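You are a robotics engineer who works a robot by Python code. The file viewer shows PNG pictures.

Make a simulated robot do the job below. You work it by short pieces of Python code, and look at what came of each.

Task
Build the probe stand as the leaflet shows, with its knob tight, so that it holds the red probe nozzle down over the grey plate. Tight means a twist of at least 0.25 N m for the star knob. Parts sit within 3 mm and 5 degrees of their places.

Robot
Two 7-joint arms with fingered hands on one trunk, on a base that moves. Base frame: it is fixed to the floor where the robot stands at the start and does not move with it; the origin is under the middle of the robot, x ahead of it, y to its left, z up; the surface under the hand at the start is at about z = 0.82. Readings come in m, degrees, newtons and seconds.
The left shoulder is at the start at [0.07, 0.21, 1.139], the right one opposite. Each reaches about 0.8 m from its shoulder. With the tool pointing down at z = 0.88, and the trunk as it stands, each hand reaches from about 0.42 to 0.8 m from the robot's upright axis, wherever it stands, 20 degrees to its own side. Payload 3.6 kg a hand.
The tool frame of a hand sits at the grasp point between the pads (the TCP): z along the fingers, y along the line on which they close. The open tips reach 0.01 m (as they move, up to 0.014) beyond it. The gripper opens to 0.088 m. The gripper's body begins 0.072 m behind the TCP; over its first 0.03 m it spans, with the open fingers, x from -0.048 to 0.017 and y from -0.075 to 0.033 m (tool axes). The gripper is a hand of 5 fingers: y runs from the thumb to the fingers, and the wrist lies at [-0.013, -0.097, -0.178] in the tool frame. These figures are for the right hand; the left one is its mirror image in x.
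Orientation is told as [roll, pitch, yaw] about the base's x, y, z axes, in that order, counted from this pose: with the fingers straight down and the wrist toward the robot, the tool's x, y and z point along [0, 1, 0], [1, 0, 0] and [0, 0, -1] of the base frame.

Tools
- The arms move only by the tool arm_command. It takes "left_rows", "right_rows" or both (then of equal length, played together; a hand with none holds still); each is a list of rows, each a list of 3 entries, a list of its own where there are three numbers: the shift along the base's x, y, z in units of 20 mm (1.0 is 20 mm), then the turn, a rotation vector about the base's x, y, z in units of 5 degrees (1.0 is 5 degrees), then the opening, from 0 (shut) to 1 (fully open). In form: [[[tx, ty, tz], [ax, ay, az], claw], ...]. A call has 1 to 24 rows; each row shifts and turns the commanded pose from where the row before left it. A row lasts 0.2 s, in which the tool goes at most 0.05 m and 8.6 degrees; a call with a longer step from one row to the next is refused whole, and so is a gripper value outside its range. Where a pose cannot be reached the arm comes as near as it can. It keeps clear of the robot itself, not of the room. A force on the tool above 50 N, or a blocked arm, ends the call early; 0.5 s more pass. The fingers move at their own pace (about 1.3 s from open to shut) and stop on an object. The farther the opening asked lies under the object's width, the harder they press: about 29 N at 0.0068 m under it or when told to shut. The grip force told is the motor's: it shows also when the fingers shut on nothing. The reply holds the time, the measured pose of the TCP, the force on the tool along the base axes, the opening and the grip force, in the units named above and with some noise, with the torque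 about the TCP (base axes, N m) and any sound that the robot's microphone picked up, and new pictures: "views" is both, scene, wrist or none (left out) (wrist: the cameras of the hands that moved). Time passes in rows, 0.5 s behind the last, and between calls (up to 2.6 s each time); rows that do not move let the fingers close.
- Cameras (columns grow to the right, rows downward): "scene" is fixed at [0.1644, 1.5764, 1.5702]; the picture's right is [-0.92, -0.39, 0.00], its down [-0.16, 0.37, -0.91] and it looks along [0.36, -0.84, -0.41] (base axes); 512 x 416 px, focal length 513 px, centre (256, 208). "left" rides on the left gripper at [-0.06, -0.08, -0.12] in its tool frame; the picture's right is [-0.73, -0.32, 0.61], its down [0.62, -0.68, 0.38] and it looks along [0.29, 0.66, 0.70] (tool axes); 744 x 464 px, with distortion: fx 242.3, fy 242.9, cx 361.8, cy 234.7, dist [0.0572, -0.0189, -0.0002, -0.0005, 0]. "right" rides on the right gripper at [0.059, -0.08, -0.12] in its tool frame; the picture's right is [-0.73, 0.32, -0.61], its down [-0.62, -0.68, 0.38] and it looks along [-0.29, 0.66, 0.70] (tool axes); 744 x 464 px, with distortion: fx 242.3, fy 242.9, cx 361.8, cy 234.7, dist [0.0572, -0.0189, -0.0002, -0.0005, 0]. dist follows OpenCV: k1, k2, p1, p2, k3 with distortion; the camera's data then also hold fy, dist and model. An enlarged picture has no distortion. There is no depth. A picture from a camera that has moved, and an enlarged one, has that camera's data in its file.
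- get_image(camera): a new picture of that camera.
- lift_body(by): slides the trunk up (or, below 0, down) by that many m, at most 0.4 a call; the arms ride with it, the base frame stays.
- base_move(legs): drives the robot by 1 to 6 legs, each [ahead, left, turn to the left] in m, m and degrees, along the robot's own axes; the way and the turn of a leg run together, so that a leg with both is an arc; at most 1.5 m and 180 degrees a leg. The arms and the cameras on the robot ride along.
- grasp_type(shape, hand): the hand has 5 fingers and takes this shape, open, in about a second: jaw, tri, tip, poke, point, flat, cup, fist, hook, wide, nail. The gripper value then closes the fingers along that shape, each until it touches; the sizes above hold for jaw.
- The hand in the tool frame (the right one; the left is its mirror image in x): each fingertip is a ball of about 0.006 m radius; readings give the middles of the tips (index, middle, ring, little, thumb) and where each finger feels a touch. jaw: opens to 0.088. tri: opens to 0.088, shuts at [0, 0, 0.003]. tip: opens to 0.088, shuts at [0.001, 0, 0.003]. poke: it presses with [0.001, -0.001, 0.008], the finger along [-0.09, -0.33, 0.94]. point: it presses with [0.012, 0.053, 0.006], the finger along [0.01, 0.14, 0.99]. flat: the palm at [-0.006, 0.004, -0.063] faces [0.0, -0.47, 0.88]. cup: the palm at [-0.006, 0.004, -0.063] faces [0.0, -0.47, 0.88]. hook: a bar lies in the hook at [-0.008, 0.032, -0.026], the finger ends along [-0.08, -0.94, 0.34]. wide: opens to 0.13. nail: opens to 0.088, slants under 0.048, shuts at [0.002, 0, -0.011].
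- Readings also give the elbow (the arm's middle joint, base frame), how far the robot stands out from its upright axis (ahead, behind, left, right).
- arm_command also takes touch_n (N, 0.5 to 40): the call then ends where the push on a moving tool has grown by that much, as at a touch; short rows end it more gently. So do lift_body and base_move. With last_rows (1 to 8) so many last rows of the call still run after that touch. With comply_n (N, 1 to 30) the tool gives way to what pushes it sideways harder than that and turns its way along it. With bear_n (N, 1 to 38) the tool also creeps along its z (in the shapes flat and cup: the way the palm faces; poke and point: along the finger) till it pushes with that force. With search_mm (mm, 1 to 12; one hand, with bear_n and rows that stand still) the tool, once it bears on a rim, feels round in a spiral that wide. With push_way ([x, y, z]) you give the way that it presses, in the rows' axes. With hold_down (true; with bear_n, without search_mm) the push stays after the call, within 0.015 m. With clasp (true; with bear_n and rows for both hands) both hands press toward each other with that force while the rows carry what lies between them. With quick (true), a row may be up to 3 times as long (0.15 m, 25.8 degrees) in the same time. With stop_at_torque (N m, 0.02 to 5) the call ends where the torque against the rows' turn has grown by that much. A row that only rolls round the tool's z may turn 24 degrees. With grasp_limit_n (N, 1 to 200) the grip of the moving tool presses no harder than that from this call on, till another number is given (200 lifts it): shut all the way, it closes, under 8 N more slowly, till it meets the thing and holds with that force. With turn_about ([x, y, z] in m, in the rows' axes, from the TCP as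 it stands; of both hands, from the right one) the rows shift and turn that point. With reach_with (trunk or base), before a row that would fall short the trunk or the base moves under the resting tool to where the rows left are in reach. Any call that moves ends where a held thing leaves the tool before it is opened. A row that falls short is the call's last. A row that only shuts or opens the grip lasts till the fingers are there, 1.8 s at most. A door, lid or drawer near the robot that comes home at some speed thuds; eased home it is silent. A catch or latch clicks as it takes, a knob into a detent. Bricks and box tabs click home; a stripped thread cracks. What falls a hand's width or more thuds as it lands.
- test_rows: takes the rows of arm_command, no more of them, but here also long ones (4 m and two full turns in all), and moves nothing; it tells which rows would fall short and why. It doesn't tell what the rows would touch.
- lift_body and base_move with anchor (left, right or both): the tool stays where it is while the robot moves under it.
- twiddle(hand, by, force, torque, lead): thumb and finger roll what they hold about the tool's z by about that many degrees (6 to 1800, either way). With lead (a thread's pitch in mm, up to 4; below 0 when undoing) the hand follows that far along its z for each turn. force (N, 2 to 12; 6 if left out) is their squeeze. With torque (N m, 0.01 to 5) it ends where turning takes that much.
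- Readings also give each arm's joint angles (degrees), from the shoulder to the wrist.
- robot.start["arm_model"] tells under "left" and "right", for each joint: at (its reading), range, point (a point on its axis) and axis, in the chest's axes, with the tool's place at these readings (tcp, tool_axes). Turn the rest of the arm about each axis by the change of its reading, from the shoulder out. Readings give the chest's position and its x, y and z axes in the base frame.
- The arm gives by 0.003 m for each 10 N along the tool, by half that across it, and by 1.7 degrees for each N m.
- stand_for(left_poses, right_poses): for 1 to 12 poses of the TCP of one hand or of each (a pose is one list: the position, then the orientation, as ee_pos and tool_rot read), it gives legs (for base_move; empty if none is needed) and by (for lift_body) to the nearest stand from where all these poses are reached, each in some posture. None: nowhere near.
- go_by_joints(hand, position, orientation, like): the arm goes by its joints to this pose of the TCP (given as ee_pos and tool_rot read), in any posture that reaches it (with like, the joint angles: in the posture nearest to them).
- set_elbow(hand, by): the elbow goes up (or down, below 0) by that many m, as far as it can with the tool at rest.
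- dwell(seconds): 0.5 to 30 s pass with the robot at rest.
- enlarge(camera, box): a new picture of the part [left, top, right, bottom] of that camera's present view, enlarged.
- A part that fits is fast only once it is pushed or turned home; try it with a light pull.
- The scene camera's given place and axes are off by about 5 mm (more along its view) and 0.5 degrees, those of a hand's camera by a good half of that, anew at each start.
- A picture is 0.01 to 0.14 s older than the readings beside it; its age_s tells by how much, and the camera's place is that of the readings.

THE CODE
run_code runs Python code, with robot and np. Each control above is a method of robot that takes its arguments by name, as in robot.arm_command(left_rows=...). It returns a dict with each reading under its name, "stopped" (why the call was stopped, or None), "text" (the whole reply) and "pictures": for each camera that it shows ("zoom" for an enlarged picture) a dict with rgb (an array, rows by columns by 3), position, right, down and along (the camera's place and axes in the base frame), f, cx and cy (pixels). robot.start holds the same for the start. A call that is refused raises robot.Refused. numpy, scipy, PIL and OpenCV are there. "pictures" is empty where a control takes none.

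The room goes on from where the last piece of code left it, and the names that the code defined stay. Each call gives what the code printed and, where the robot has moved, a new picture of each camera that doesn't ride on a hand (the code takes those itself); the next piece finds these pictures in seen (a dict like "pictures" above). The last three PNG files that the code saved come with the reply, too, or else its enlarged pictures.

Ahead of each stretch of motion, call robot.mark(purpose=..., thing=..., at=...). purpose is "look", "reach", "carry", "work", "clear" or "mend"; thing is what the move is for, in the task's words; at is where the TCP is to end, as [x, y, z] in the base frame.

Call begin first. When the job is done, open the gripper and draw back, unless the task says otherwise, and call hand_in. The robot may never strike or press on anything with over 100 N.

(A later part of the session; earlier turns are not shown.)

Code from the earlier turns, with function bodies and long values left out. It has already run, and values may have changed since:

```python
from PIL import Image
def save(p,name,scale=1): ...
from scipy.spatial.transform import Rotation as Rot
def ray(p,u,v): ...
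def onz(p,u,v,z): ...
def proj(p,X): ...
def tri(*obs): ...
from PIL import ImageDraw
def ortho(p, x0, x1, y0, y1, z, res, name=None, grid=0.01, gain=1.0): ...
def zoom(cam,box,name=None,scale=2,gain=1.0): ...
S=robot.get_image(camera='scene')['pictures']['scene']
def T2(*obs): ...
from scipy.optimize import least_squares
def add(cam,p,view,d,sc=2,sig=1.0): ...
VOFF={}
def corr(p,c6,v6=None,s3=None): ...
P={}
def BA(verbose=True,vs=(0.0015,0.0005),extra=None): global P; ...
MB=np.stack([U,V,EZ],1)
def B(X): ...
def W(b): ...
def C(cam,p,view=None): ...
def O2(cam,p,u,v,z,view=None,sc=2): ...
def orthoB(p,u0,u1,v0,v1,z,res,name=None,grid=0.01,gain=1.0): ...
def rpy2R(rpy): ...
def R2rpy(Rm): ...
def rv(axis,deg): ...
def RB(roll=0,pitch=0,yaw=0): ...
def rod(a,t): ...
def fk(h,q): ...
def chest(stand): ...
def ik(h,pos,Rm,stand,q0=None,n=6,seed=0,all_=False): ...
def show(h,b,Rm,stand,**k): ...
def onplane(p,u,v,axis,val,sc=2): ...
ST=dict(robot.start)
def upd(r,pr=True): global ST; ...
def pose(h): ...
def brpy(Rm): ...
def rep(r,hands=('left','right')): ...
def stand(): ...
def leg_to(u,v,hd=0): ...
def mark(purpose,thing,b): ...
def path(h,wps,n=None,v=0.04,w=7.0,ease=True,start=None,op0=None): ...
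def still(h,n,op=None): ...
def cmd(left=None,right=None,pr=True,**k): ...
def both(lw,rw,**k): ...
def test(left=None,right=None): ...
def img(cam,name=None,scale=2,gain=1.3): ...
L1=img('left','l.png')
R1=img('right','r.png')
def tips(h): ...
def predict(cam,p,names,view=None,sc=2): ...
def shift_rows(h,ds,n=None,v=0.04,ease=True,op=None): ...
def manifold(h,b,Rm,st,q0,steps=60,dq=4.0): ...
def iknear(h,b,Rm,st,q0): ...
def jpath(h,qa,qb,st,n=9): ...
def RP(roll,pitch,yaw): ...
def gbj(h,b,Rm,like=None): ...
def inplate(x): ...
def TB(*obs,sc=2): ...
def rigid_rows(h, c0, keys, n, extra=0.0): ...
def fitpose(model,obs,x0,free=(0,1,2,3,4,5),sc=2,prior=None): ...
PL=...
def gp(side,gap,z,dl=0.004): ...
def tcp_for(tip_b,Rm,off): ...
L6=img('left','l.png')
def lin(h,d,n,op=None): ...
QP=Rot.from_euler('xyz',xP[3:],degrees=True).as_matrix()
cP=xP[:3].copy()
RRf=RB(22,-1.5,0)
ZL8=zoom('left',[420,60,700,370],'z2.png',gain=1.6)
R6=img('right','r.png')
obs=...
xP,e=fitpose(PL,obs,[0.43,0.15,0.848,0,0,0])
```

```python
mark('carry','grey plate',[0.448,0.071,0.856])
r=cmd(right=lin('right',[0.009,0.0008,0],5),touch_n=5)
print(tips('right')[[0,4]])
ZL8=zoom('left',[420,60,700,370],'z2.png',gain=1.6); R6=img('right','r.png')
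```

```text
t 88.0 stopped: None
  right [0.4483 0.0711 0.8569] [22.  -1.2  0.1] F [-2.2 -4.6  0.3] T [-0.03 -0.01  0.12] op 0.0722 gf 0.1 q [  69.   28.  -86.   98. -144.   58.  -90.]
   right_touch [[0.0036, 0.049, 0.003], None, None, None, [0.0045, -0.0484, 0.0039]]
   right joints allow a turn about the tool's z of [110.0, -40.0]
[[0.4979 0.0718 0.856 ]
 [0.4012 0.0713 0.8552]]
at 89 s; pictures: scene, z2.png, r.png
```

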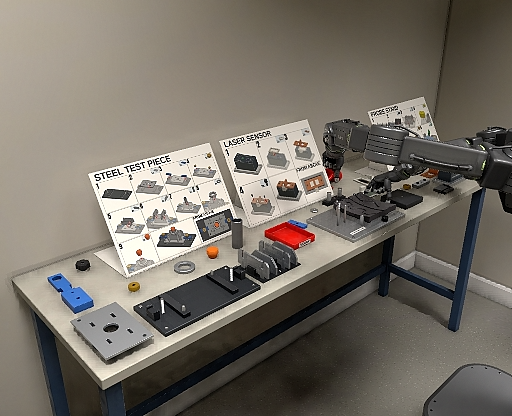

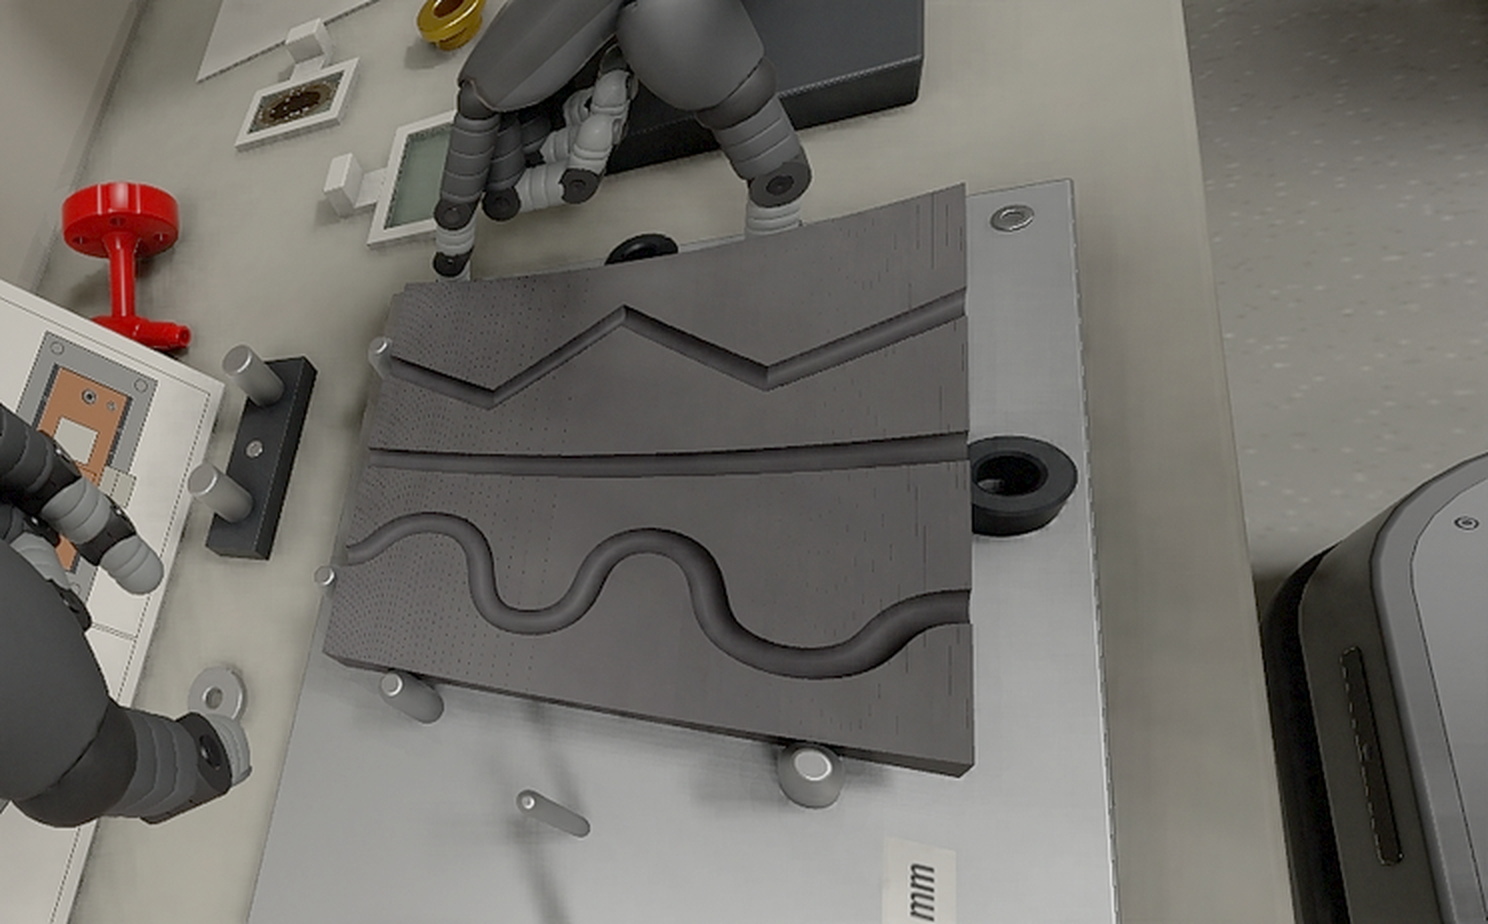

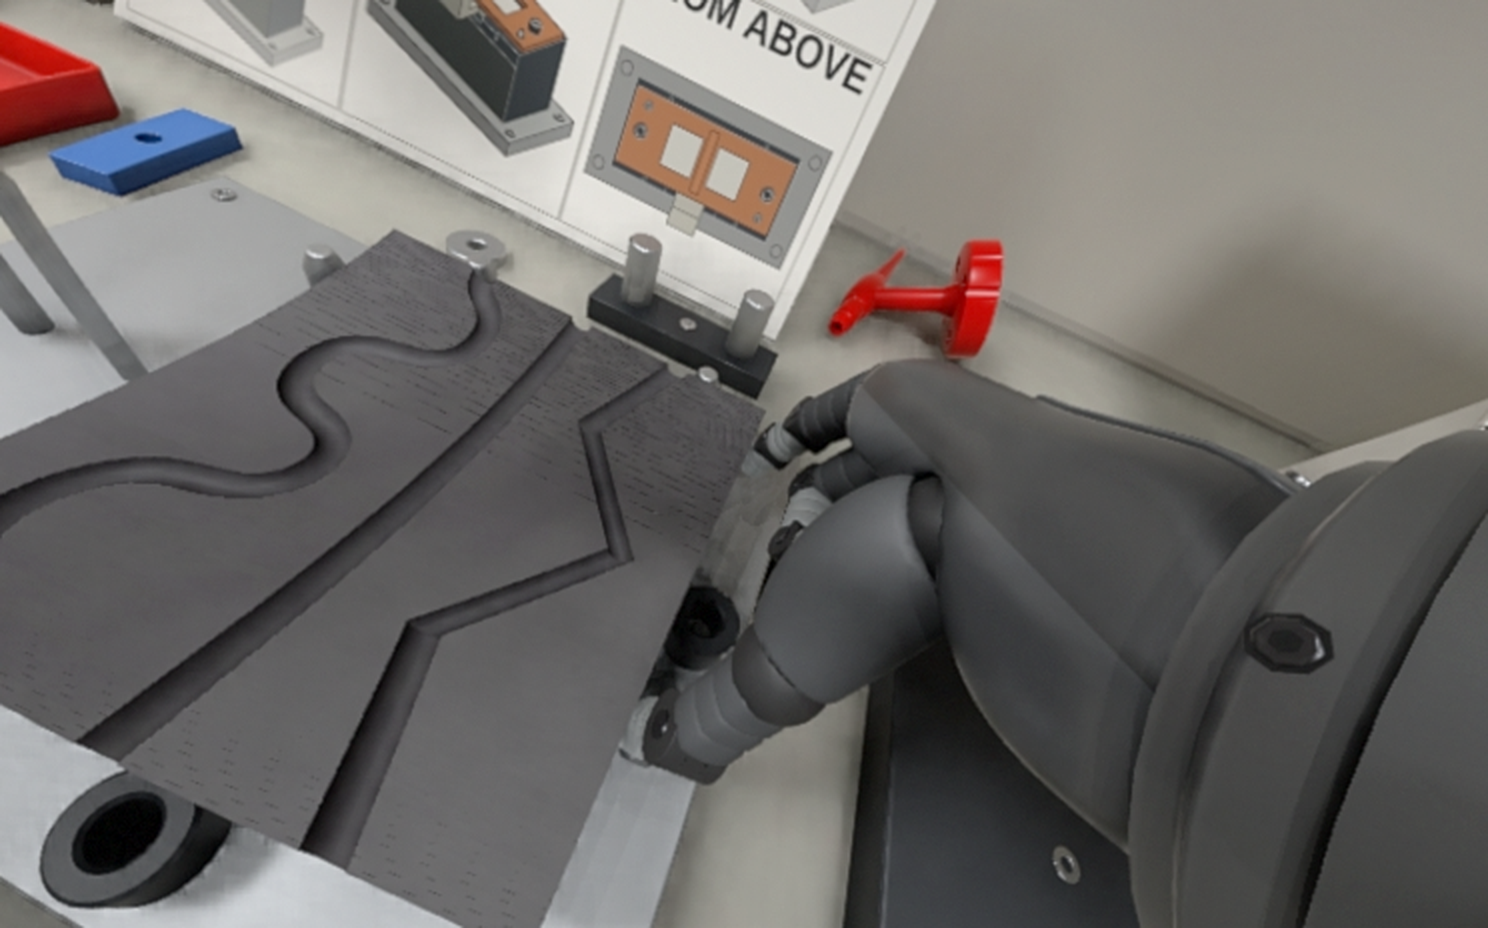

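```python
obs=[('right',R6,'BL',394,229),('right',R6,'BR',764,410),('left',ZL8,'BL',323,654),('left',ZL8,'FL',975,765),('left',ZL8,'FLb',961,778),('left',ZL8,'FR',965,183),('left',ZL8,'BR',407,283)]
xP,e=fitpose(PL,obs,[0.43,0.15,0.848,0,0,0]); print(xP,e)
print('bushF',O2('left',ZL8,1007,476,0.8492),O2('right',R6,119,831,0.8492))
add('left',ZL8,'L3',{'bushF':(1007,476)}); add('right',R6,'R4',{'bushF':(119,831),'screw_BL':(223,194),'pinA_top':(646,241),'pinB_top':(758,298),'holdscrew':(688,324),'pinLB_top':(318,250),'pinBR_top':(708,374),'washer':(477,244),'blueclamp':(149,138),'nozzle':(836,326)},sig=0.7)
BA()
Z=zoom('left',[360,165,430,255],'z1.png',gain=1.3)
orthoB(C('left',Z,'L3'),0.565,0.61,0.08,0.18,0.8677,0.0001,'o1.png',grid=0.005,gain=1.2)
```

```text
[0.4369 0.1508 0.8497 0.0325 0.1611 0.2557] [0.7 1.2 0.3 0.5 0.4 0.3 1. ]
bushF [0.3538 0.1501 0.8492] [0.3521 0.1506 0.8492]
rms px 0.5626100542303341
  big ('L0', 'plateFL', array([ 3.0686, -1.3031]))
  big ('R1', 'plateBR', array([1.532 , 1.9914]))
  big ('L3', 'bush', array([-0.5079, -3.3077]))
left [-0.0804  0.3569  0.0166] [ 0.2732  1.2971 -5.3331]
right [-0.0839 -0.0916  0.0304] [-0.1401 -0.6839  3.9729]
scene [-0.1038 -0.3099 -0.0253] [5.0685 0.7093 2.613 ]
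L0 [0.0036 0.0192 0.0274] [-0.0234 -0.1288  0.4097]
L1 [ 0.0264 -0.0133 -0.0354] [ 0.2926  0.0906 -0.1434]
L2 [-0.002   0.0058 -0.0117] [ 0.0645 -0.1694 -0.1887]
L3 [-0.0115  0.0496  0.0077] [-0.1349  0.3818 -0.0022]
R0 [-0.0455  0.0141  0.0241] [-0.303   0.3828 -0.1061]
R1 [-0.021   0.051  -0.0154] [-0.2405 -0.2401 -0.0037]
R2 [ 0.072  -0.0466  0.0265] [-0.0472  0.2748  0.3004]
R3 [ 0.0102  0.0074 -0.0153] [ 0.1543 -0.0891 -0.1253]
R4 [-0.0067 -0.026  -0.0347] [ 0.2797 -0.4745 -0.0935]
at 91 s; pictures: z1.png, o1.png
```

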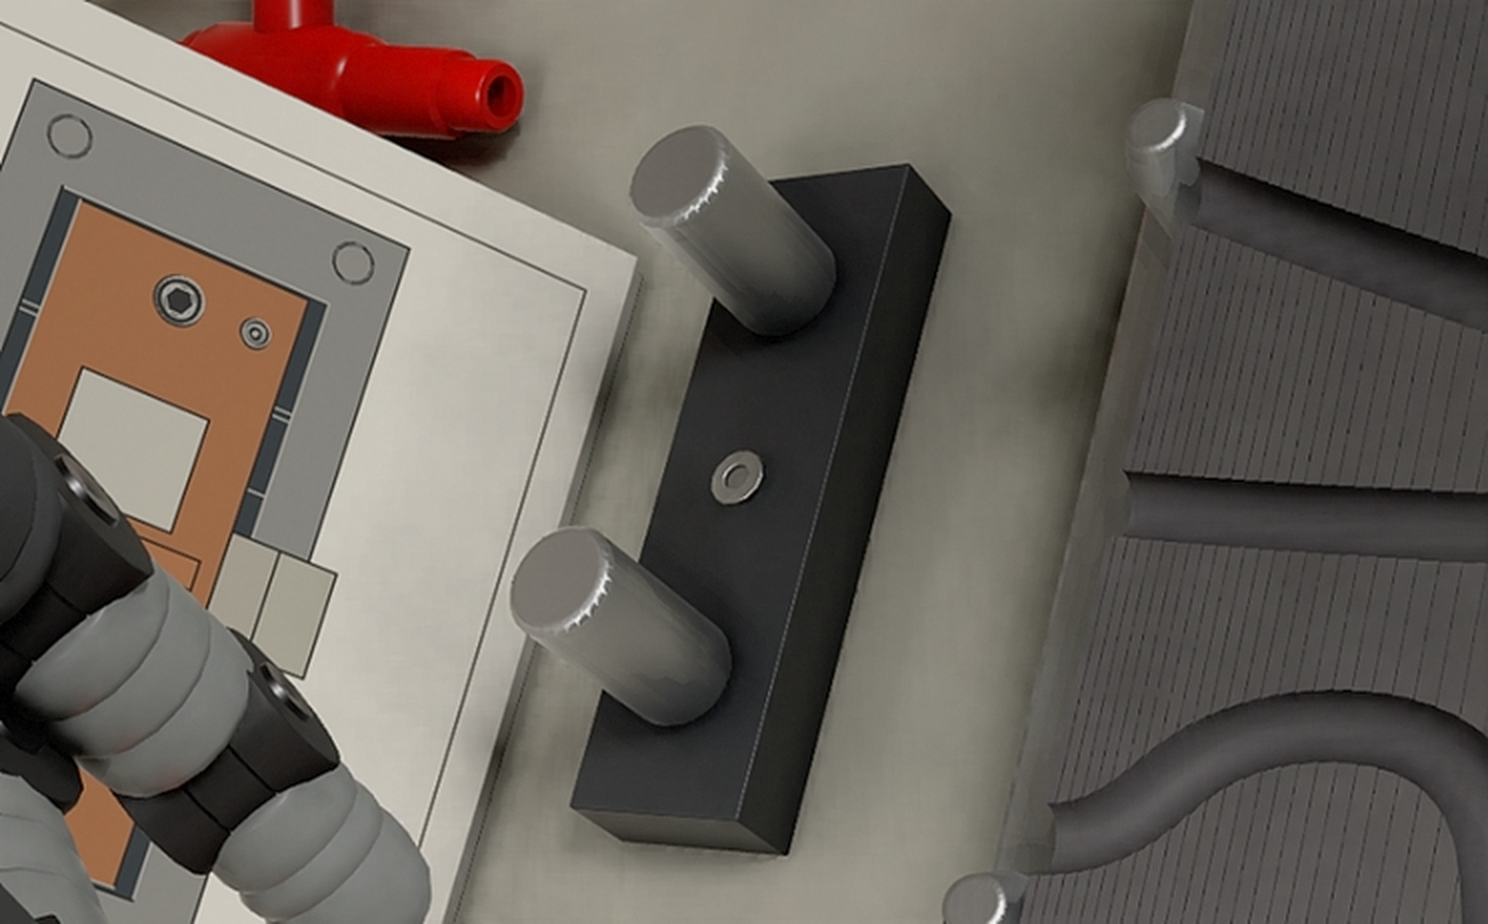

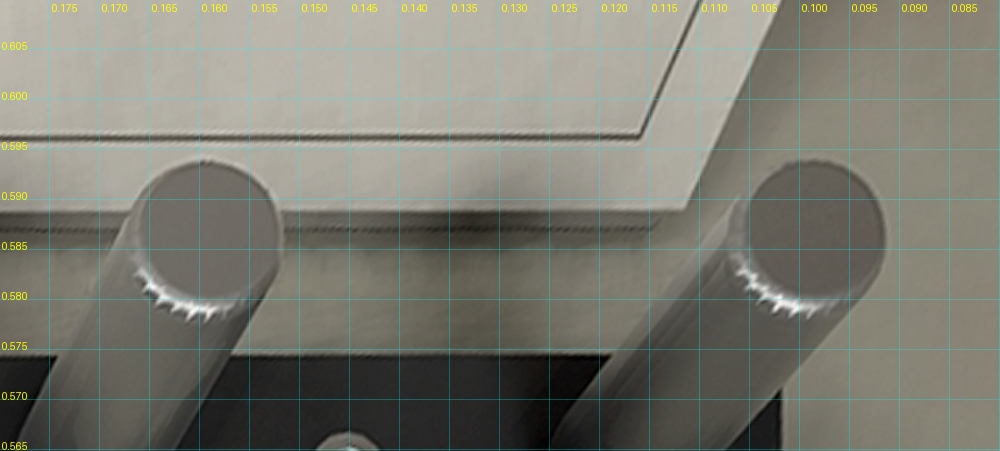

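```python
print('laser top right',TB(('left',L1,524,194),('left',L6,348,182),('scene',S,612,240)))
print('laser bot right',O2('left',Z,637,258,0.826))
print('probe top left',TB(('right',R1,720,148),('scene',S,739,223)))
print('probe bot left',TB(('right',R1,541,376),('left',L1,984,269)))
Z=zoom('left',[350,0,480,100],'z1.png',gain=1.5); ZL9=Z
print(ST['left_fingertips'],ST['left_opening'])
```

```text
laser top right (array([0.7767, 0.0875, 1.0866]), [1.7, 1.3, 2.4])
laser bot right [0.6261 0.0833 0.826 ]
probe top left (array([ 0.6863, -0.1817,  1.0899]), [1.1, 1.1])
probe bot left (array([ 0.5425, -0.1843,  0.8304]), [1.2, 1.2])
[[-0.0001, 0.0225, 0.0043], [0.0072, -0.0034, -0.0398], [0.0212, -0.0057, -0.0461], [0.0311, -0.0069, -0.0519], [-0.0001, -0.0238, 0.0031]] 0.0339
at 93 s; pictures: z1.png
```

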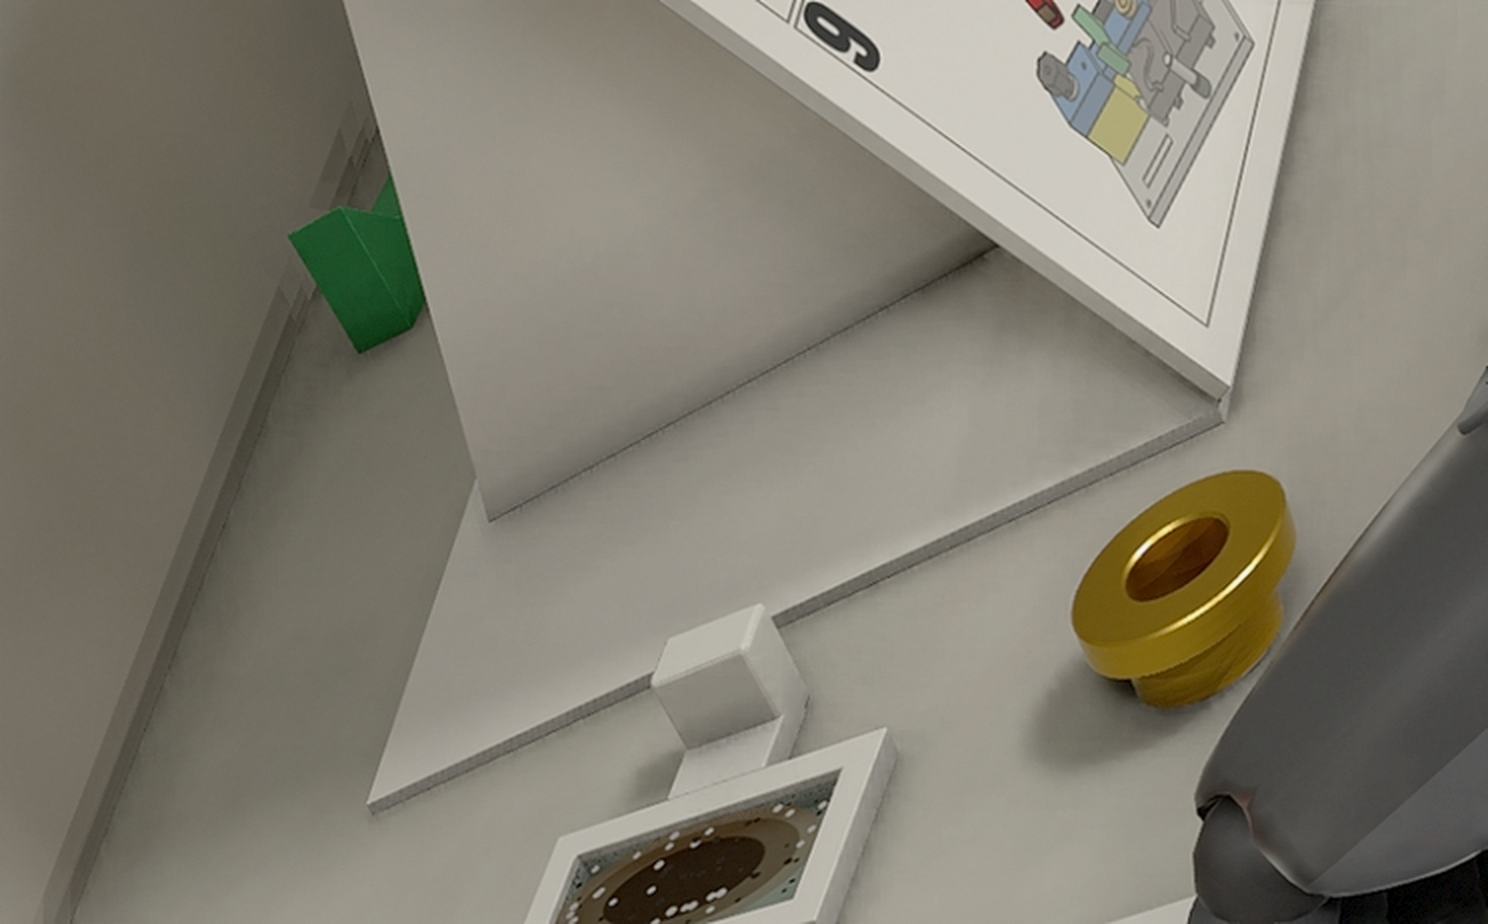

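```python
RR0=RB(0,0,0)
mark('reach','pin',[0.5865,0.099,0.863])
r=cmd(right=path('right',[([0.448,0.061,0.868],None,1.0),([0.49,0.07,0.915],RB(12,0,0),0.65),([0.578,0.097,0.905],RR0,0.38),([0.5865,0.099,0.886],None,0.38)],v=0.035))
print(tips('right')[[0,4]],ST['right_fingertips'])
ZR=zoom('right',[250,190,470,400],'z1.png',gain=1.3)
ZL=zoom('left',[340,120,480,260],'z2.png',gain=1.3)
```

```text
t 96.0 stopped: None
  right [0.5897 0.1    0.8856] [-0.2 -0.3  0. ] F [ 0.4 -0.5  0.7] T [-0.   -0.02  0.02] op 0.0314 gf 0.0 q [  81.   -9.  -89.   31. -125.   57. -129.]
   right joints allow a turn about the tool's z of [10.0, -20.0]
[[0.6117 0.1003 0.8821]
 [0.5675 0.0997 0.8826]] [[0.0002, 0.0219, 0.0036], [-0.0074, -0.0027, -0.0387], [-0.0201, -0.0064, -0.0463], [-0.032, -0.0063, -0.0526], [-0.0003, -0.0223, 0.0029]]
at 96 s; pictures: scene, z1.png, z2.png
```

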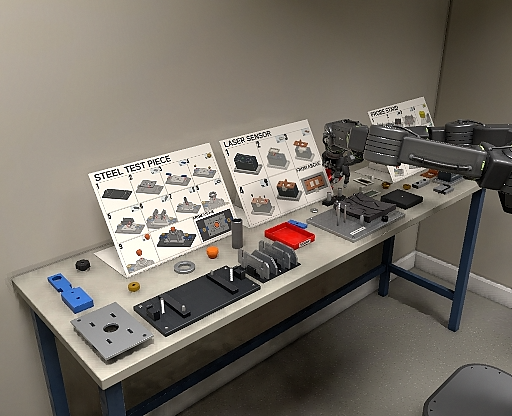

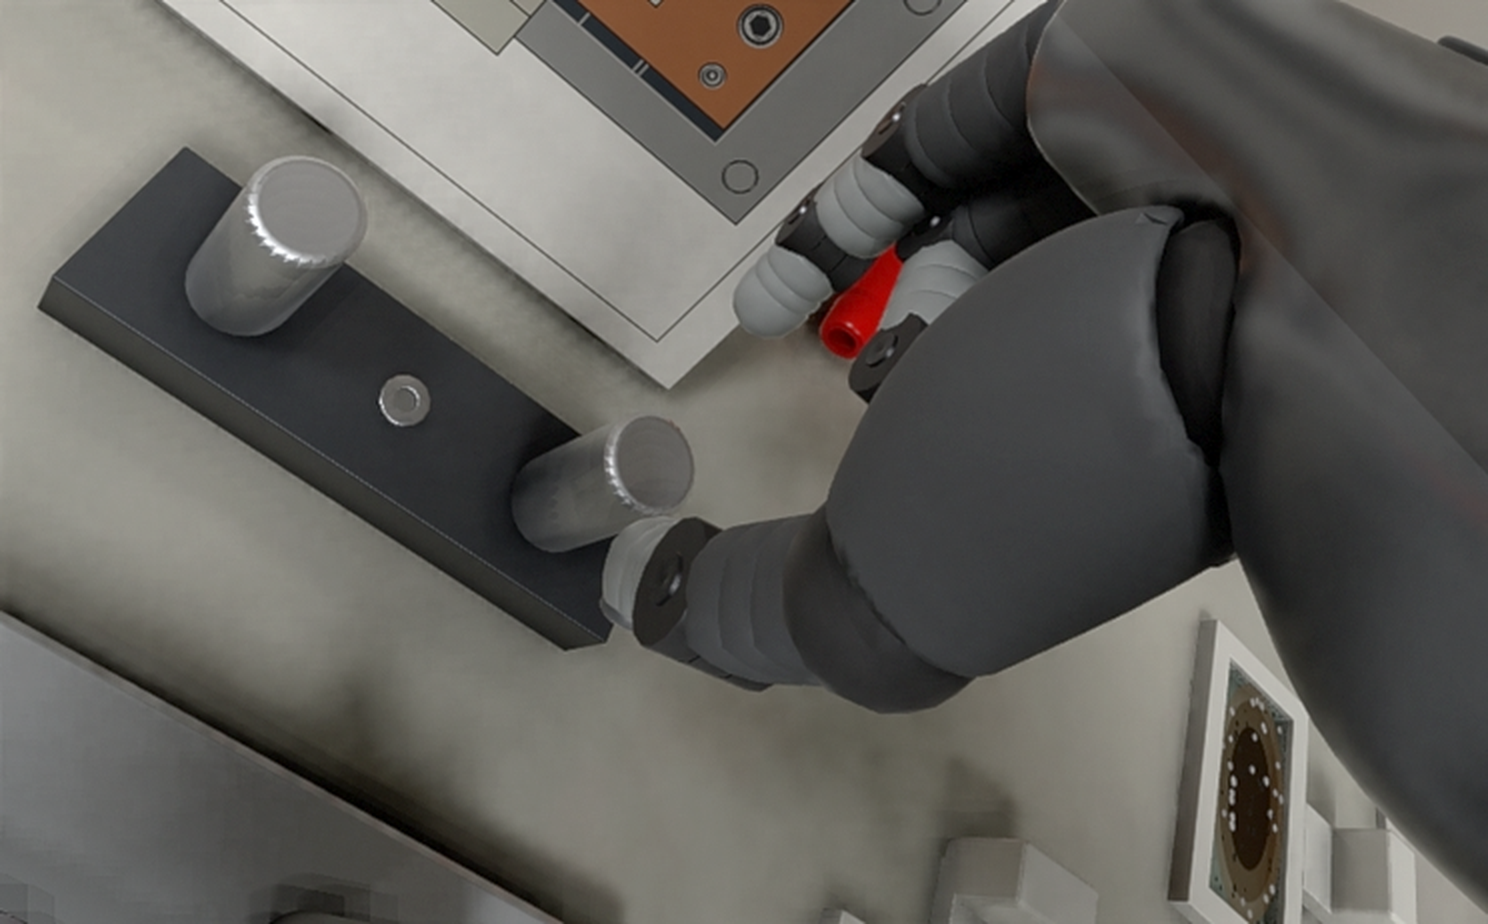

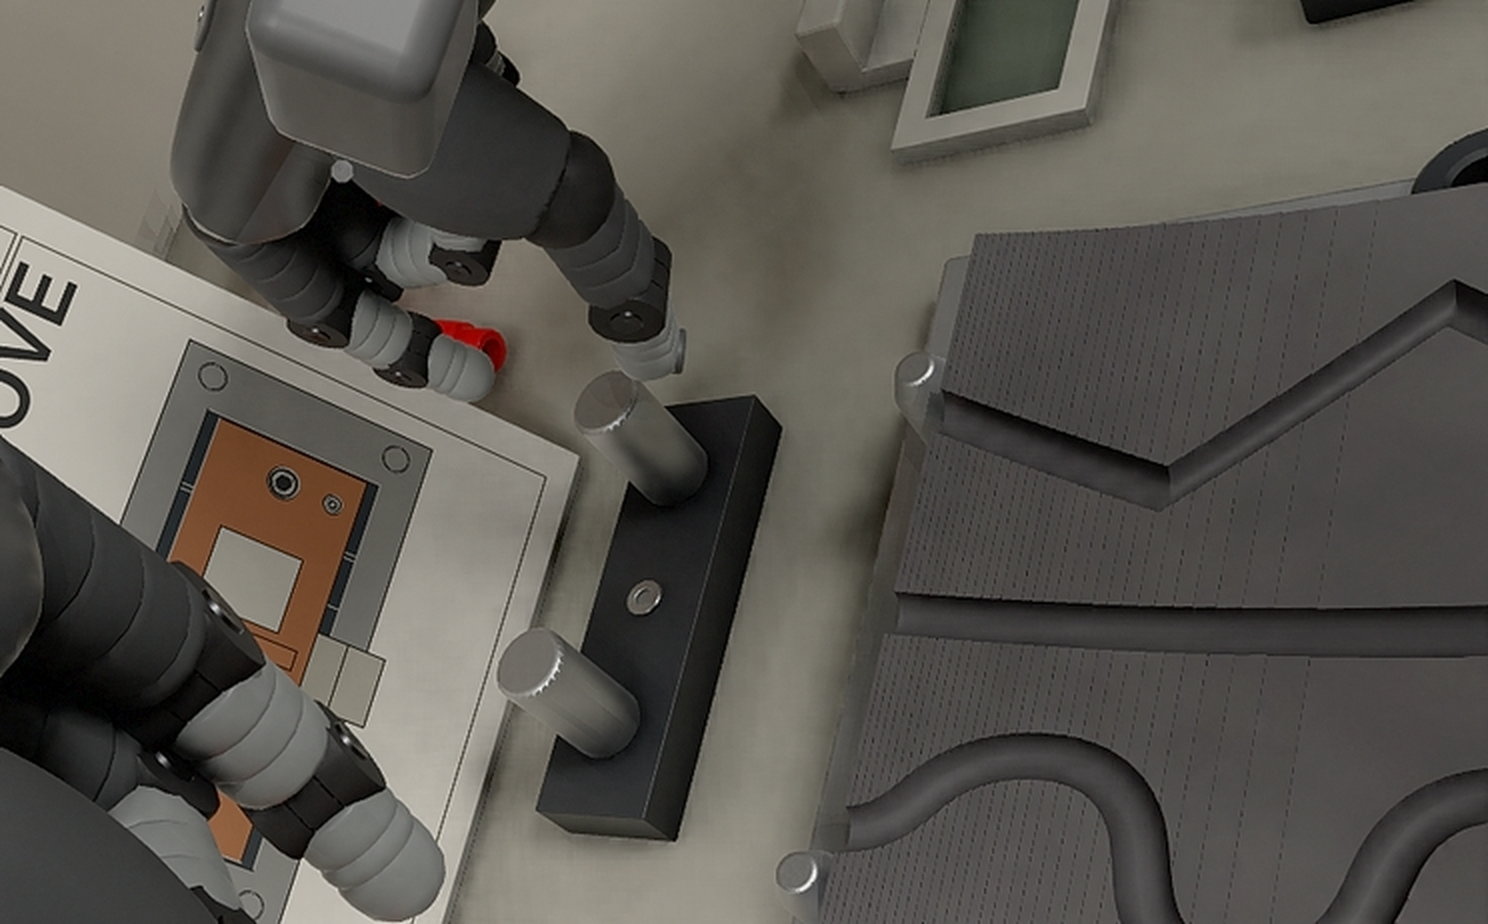

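```python
print(O2('right',ZR,654,463,0.8677),O2('right',ZR,311,208,0.8677),O2('right',ZR,404,400,B(P['holdscrew'])[2]),B(P['holdscrew']))
print(proj(C('right',ZR),[W(t) for t in tips('right')[[0,4]]])*2, proj(C('left',ZL,'L3'),[W(t) for t in tips('right')[[0,4]]])*2,proj(C('left',ZL,'L3'),[W(t) for t in tips('left')[[0]]])*2)
add('right',ZR,'R5',{'pinB_top':(654,463),'pinA_top':(311,208),'holdscrew':(404,400),'nozzle':(846,341)},sig=2)
BA(False); print(B(P['pinB_top']),B(P['pinA_top']),VOFF['R5'])
```

```text
[0.5875 0.0986 0.8677] [0.5877 0.159  0.8677] [0.5871 0.1291 0.8372] [0.587  0.1299 0.8372]
[[757.6627 303.962 ]
 [651.8833 566.1186]] [[474.5342 378.7414]
 [648.6925 348.546 ]] [[404.9305 888.217 ]]
[0.5863 0.1002 0.8688] [0.5866 0.16   0.8688] [ 0.0004  0.0001  0.0003 -0.0001  0.0003 -0.0002]
at 96 s; pictures: none, as the robot has not moved
```

```python
r=cmd(right=path('right',[([0.5872,0.0992,0.8638],RR0,0.36)],v=0.012))
r=cmd(right=still('right',1,0.0),grasp_limit_n=10)
print(ST['right_fingertips'],tips('right')[[0,4]])
mark('carry','pin',[0.4367,0.0659,0.876])
r=cmd(right=shift_rows('right',[[0,0,0.03]],v=0.01))
print(ST['right_fingertips'])
ZR=zoom('right',[250,190,470,400],'z1.png',gain=1.3)
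ZL=zoom('left',[340,100,480,240],'z2.png',gain=1.3)
ZS=zoom('scene',[315,170,375,215],'z3.png',gain=1.3)
```

```text
t 97.3 stopped: None
  right [0.5865 0.0984 0.8638] [0.  0.1 0.1] F [-0.7 -0.3 -0.6] T [ 0.   -0.03  0.01] op 0.0312 gf 0.0 q [  79.   -8.  -90.   30. -126.   55. -129.]
   right joints allow a turn about the tool's z of [10.0, -30.0]
t 98.7 stopped: None
  right [0.5863 0.0984 0.8633] [0.  0.1 0.1] F [ 0.4  0.6 -0.1] T [-0.02  0.   -0.01] op 0.0094 gf 10.1 q [  79.   -8.  -90.   30. -126.   55. -129.]
   left_mean force [0.08, 0.14, 0.17]
   right_mean force [0.11, -0.19, 0.07]
   right_touch [[0.001, 0.0078, 0.0025], None, None, None, [0.0008, -0.0069, 0.0028]]
   right joints allow a turn about the tool's z of [10.0, -30.0]
[[0.0006, 0.0115, 0.0042], [-0.0068, -0.0032, -0.0425], [-0.0208, -0.0059, -0.0491], [-0.03, -0.0075, -0.0543], [-0.0005, -0.011, 0.0022]] [[0.5978 0.099  0.8591]
 [0.5753 0.0979 0.8611]]
t 100.2 stopped: None
  right [0.5847 0.098  0.8926] [0.  0.1 0.1] F [ 0.1 -0.2 -0.1] T [-0.   -0.04  0.  ] op 0.0094 gf 9.7 q [  82.   -6.  -89.   36. -125.   59. -127.]
   right_touch [[0.0022, 0.0077, 0.0027], None, None, None, [0.0014, -0.0073, 0.0032]]
   right joints allow a turn about the tool's z of [10.0, -30.0]
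[[0.0021, 0.0106, 0.0037], [-0.0058, -0.002, -0.0488], [-0.0217, -0.0055, -0.0546], [-0.0311, -0.0053, -0.0591], [0.0, -0.0109, 0.0011]]
at 100 s; pictures: scene, z1.png, z2.png, z3.png
```

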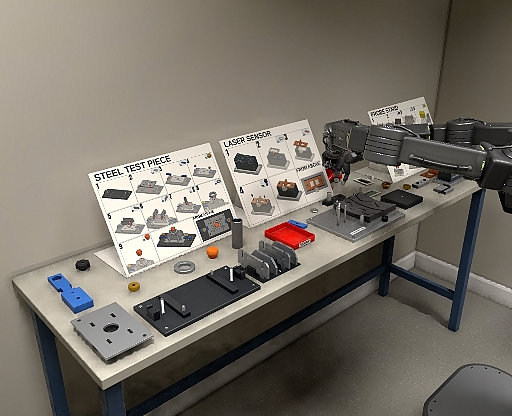

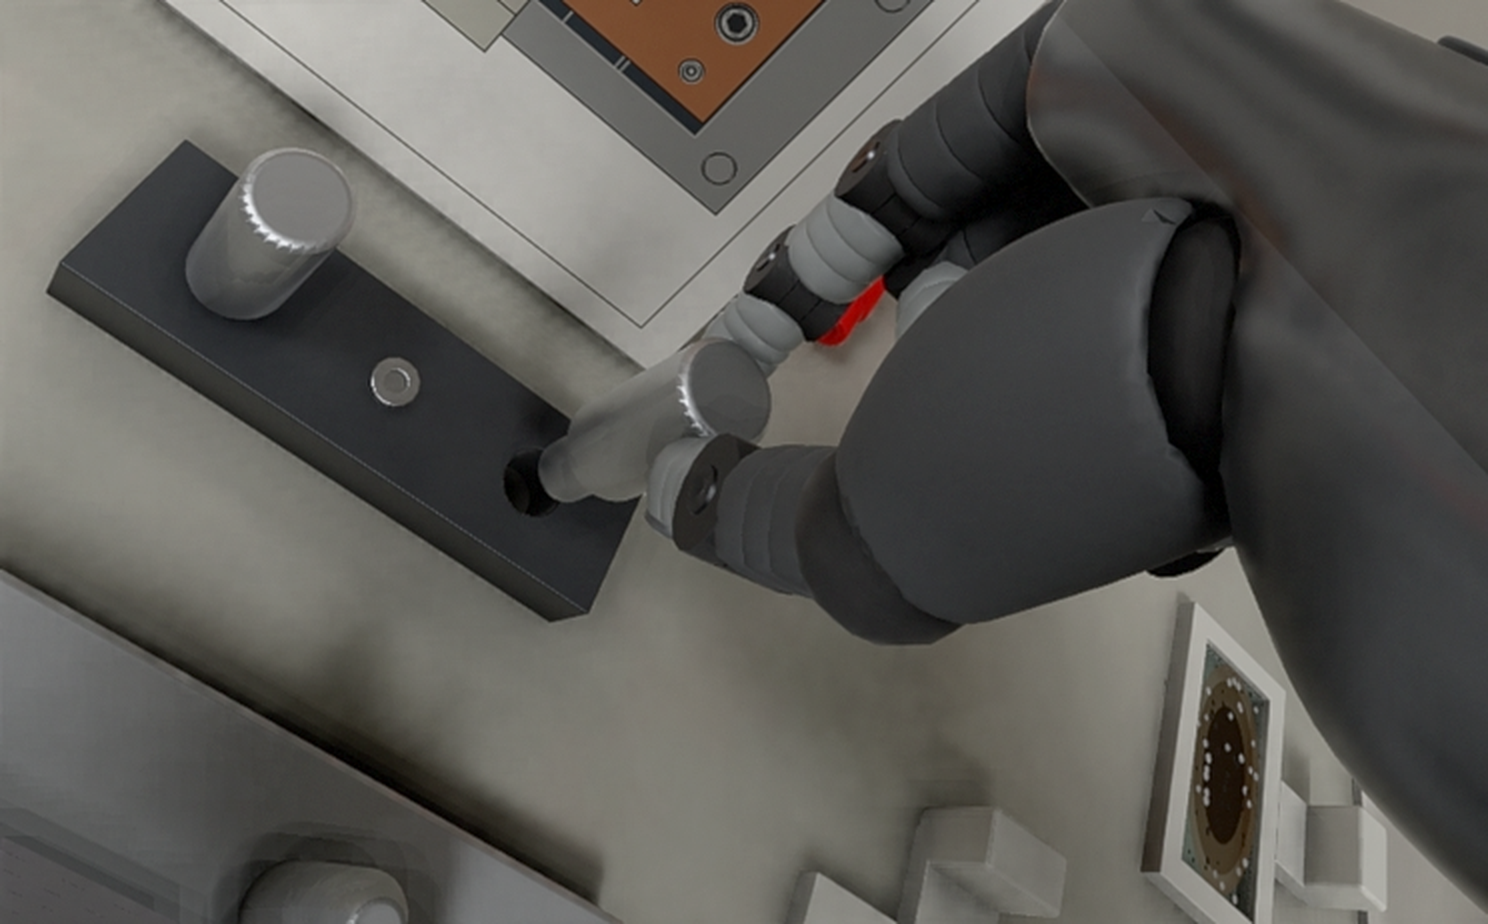

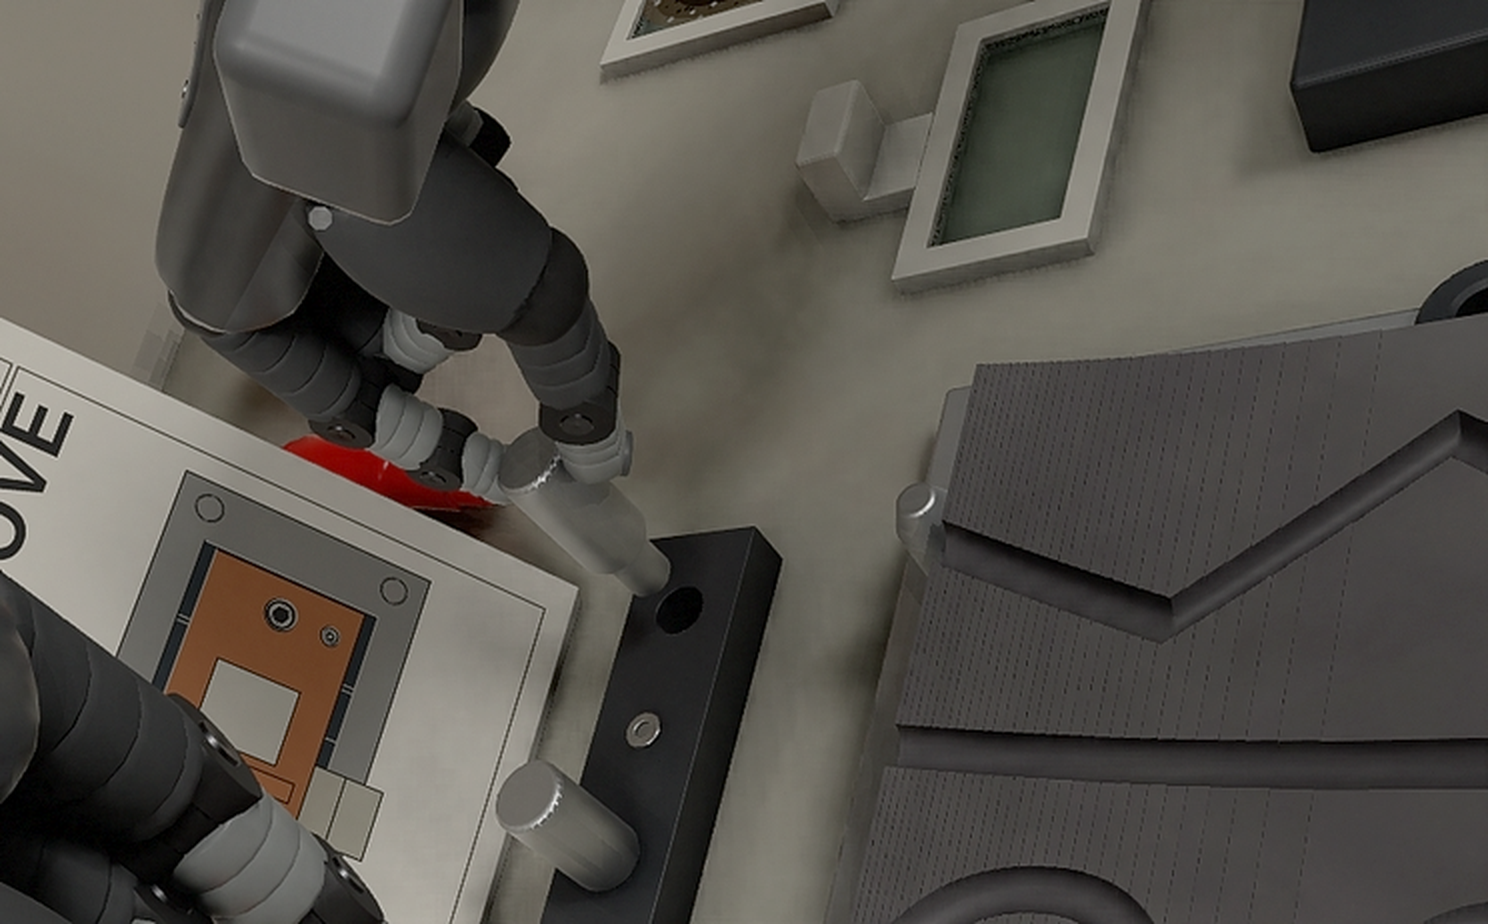

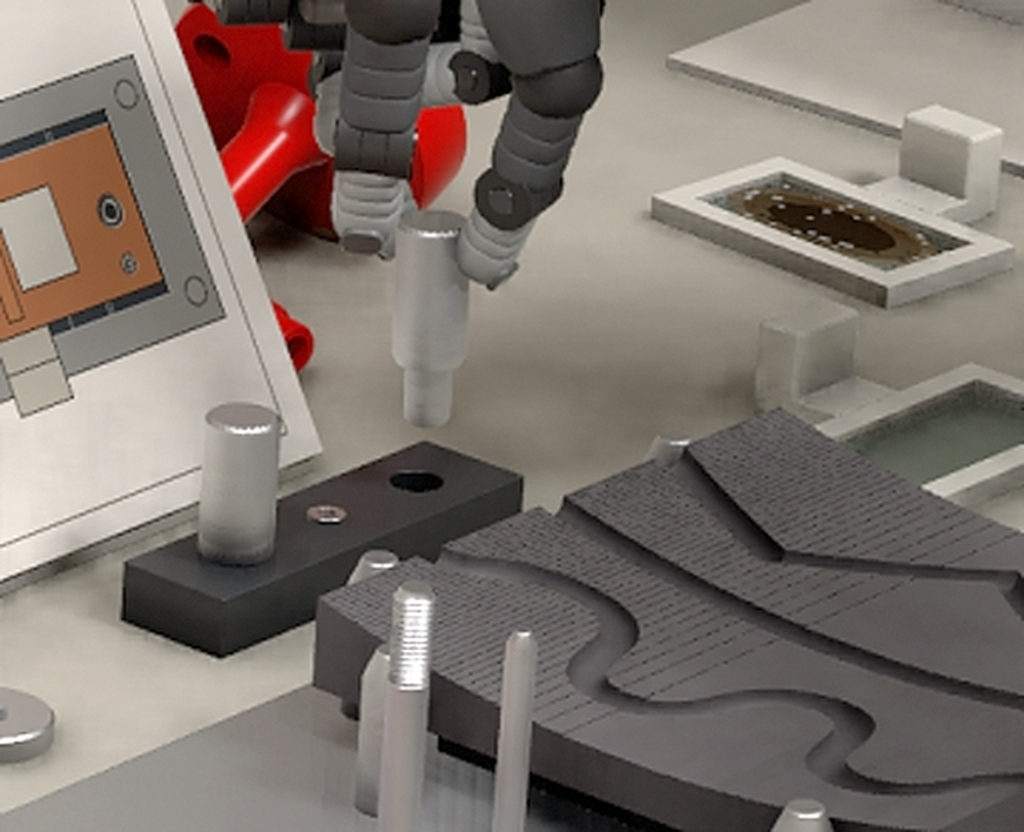

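```python
def fitaxis(obs,x0,sc=2,tiltprior=10.):
    # x = position of the reference point (bench), tilt about u, tilt about v (deg); heights along the axis from that point
    def res(x):
        n=W(Rot.from_euler('xy',x[3:5],degrees=True).apply([0,0,1])); c=W(x[:3]); out=[]
        for cam,p,kind,hh,rad,uvs in obs:
            cc=C(*cam[:1],p,cam[1]) if isinstance(cam,tuple) else C(cam,p)
            for u,v in uvs:
                o,d=ray(cc,u/sc,v/sc)
                if kind=='ctr': out+=list(np.cross(d,c+hh*n-o)*1000)
                elif kind=='side': w=np.cross(d,n); out.append((abs((c-o)@w)/np.linalg.norm(w)-rad)*1000)
                else:
                    e1=np.cross(n,[1,0,0]);e1/=np.linalg.norm(e1);e2=np.cross(n,e1);a=np.linspace(0,2*np.pi,360)
                    X=c+hh*n+rad*(np.outer(np.cos(a),e1)+np.outer(np.sin(a),e2)); out.append(np.linalg.norm(np.cross(d,X-o),axis=1).min()*1000)
        return np.r_[out,x[3:5]/tiltprior]
    s=least_squares(res,np.array(x0,float),x_scale=[.001]*3+[1,1],diff_step=None); return s.x,np.round(np.sqrt(np.mean(s.fun**2)),2)
def overlay(cam,p,curves,name,view=None,gain=1.3,sc=2):
    im=Image.fromarray((255*(p['rgb']/255.)**(1/gain)).astype(np.uint8)); im=im.resize((im.width*sc,im.height*sc),Image.LANCZOS); d=ImageDraw.Draw(im); c=C(cam,p,view)
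    for pts_,col in curves:
        uv=proj(c,np.array(pts_)@MB.T)*sc; d.line([tuple(x) for x in uv],fill=col,width=1)
    im.save(name)
def circ(c,r,n=(0,0,1)):
    n=np.array(n,float);n/=np.linalg.norm(n);e1=np.cross(n,[1,0,0.01]);e1/=np.linalg.norm(e1);e2=np.cross(n,e1);a=np.linspace(0,2*np.pi,50)
    return np.array(c)+r*(np.outer(np.cos(a),e1)+np.outer(np.sin(a),e2))
def axis_of(x): return Rot.from_euler('xy',x[3:5],degrees=True).apply([0,0,1])
top,e=TB(('right',ZR,727,392),('left',ZL,530,460),('scene',ZS,432,222)); bot,e2=TB(('right',ZR,567,470),('left',ZL,648,575),('scene',ZS,427,417)); print(top,e,bot,e2)
hole,e=TB(('right',ZR,534,483),('left',ZL,679,609),('scene',ZS,416,481)); print('hole',hole,e)
p,Rm=pose('right'); print('bottom rel. TCP',bot-B(p),'top',top-B(p))
off=bot-B(p); bR=B(P['bushR']); print(bR)
tgt=bR+[0,0,0.005]-off
r=cmd(right=path('right',[([0.565,0.088,0.914],None,None),([0.47,0.066,0.916],None,None),(tgt,RR0,None)],v=0.025))
ZR=zoom('right',[280,220,420,350],'z1.png',gain=1.6)
ZL=zoom('left',[500,90,600,170],'z2.png',gain=1.6)
ZS=zoom('scene',[365,172,415,212],'z3.png',gain=1.3)
```

```text
[0.5858 0.1014 0.8972] [0.6, 0.4, 0.2] [0.5846 0.1007 0.8529] [0.7, 1.1, 0.5]
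hole [0.5869 0.0994 0.8367] [0.8, 0.9, 0.2]
bottom rel. TCP [-0.0002  0.0027 -0.0397] top [0.0011 0.0034 0.0046]
[0.4366 0.066  0.8503]
t 103.2 stopped: None
  right [0.4375 0.0645 0.8963] [0.  0.1 0.1] F [ 0.3  0.3 -1.1] T [ 0.    0.02 -0.02] op 0.0086 gf 10.6 q [  96.   17. -110.   97. -125.   69.  -87.]
   right_touch [[0.0019, 0.0079, 0.0041], None, None, None, [0.0019, -0.006, 0.0031]]
   right joints allow a turn about the tool's z of [70.0, -50.0]
at 103 s; pictures: scene, z1.png, z2.png, z3.png
```

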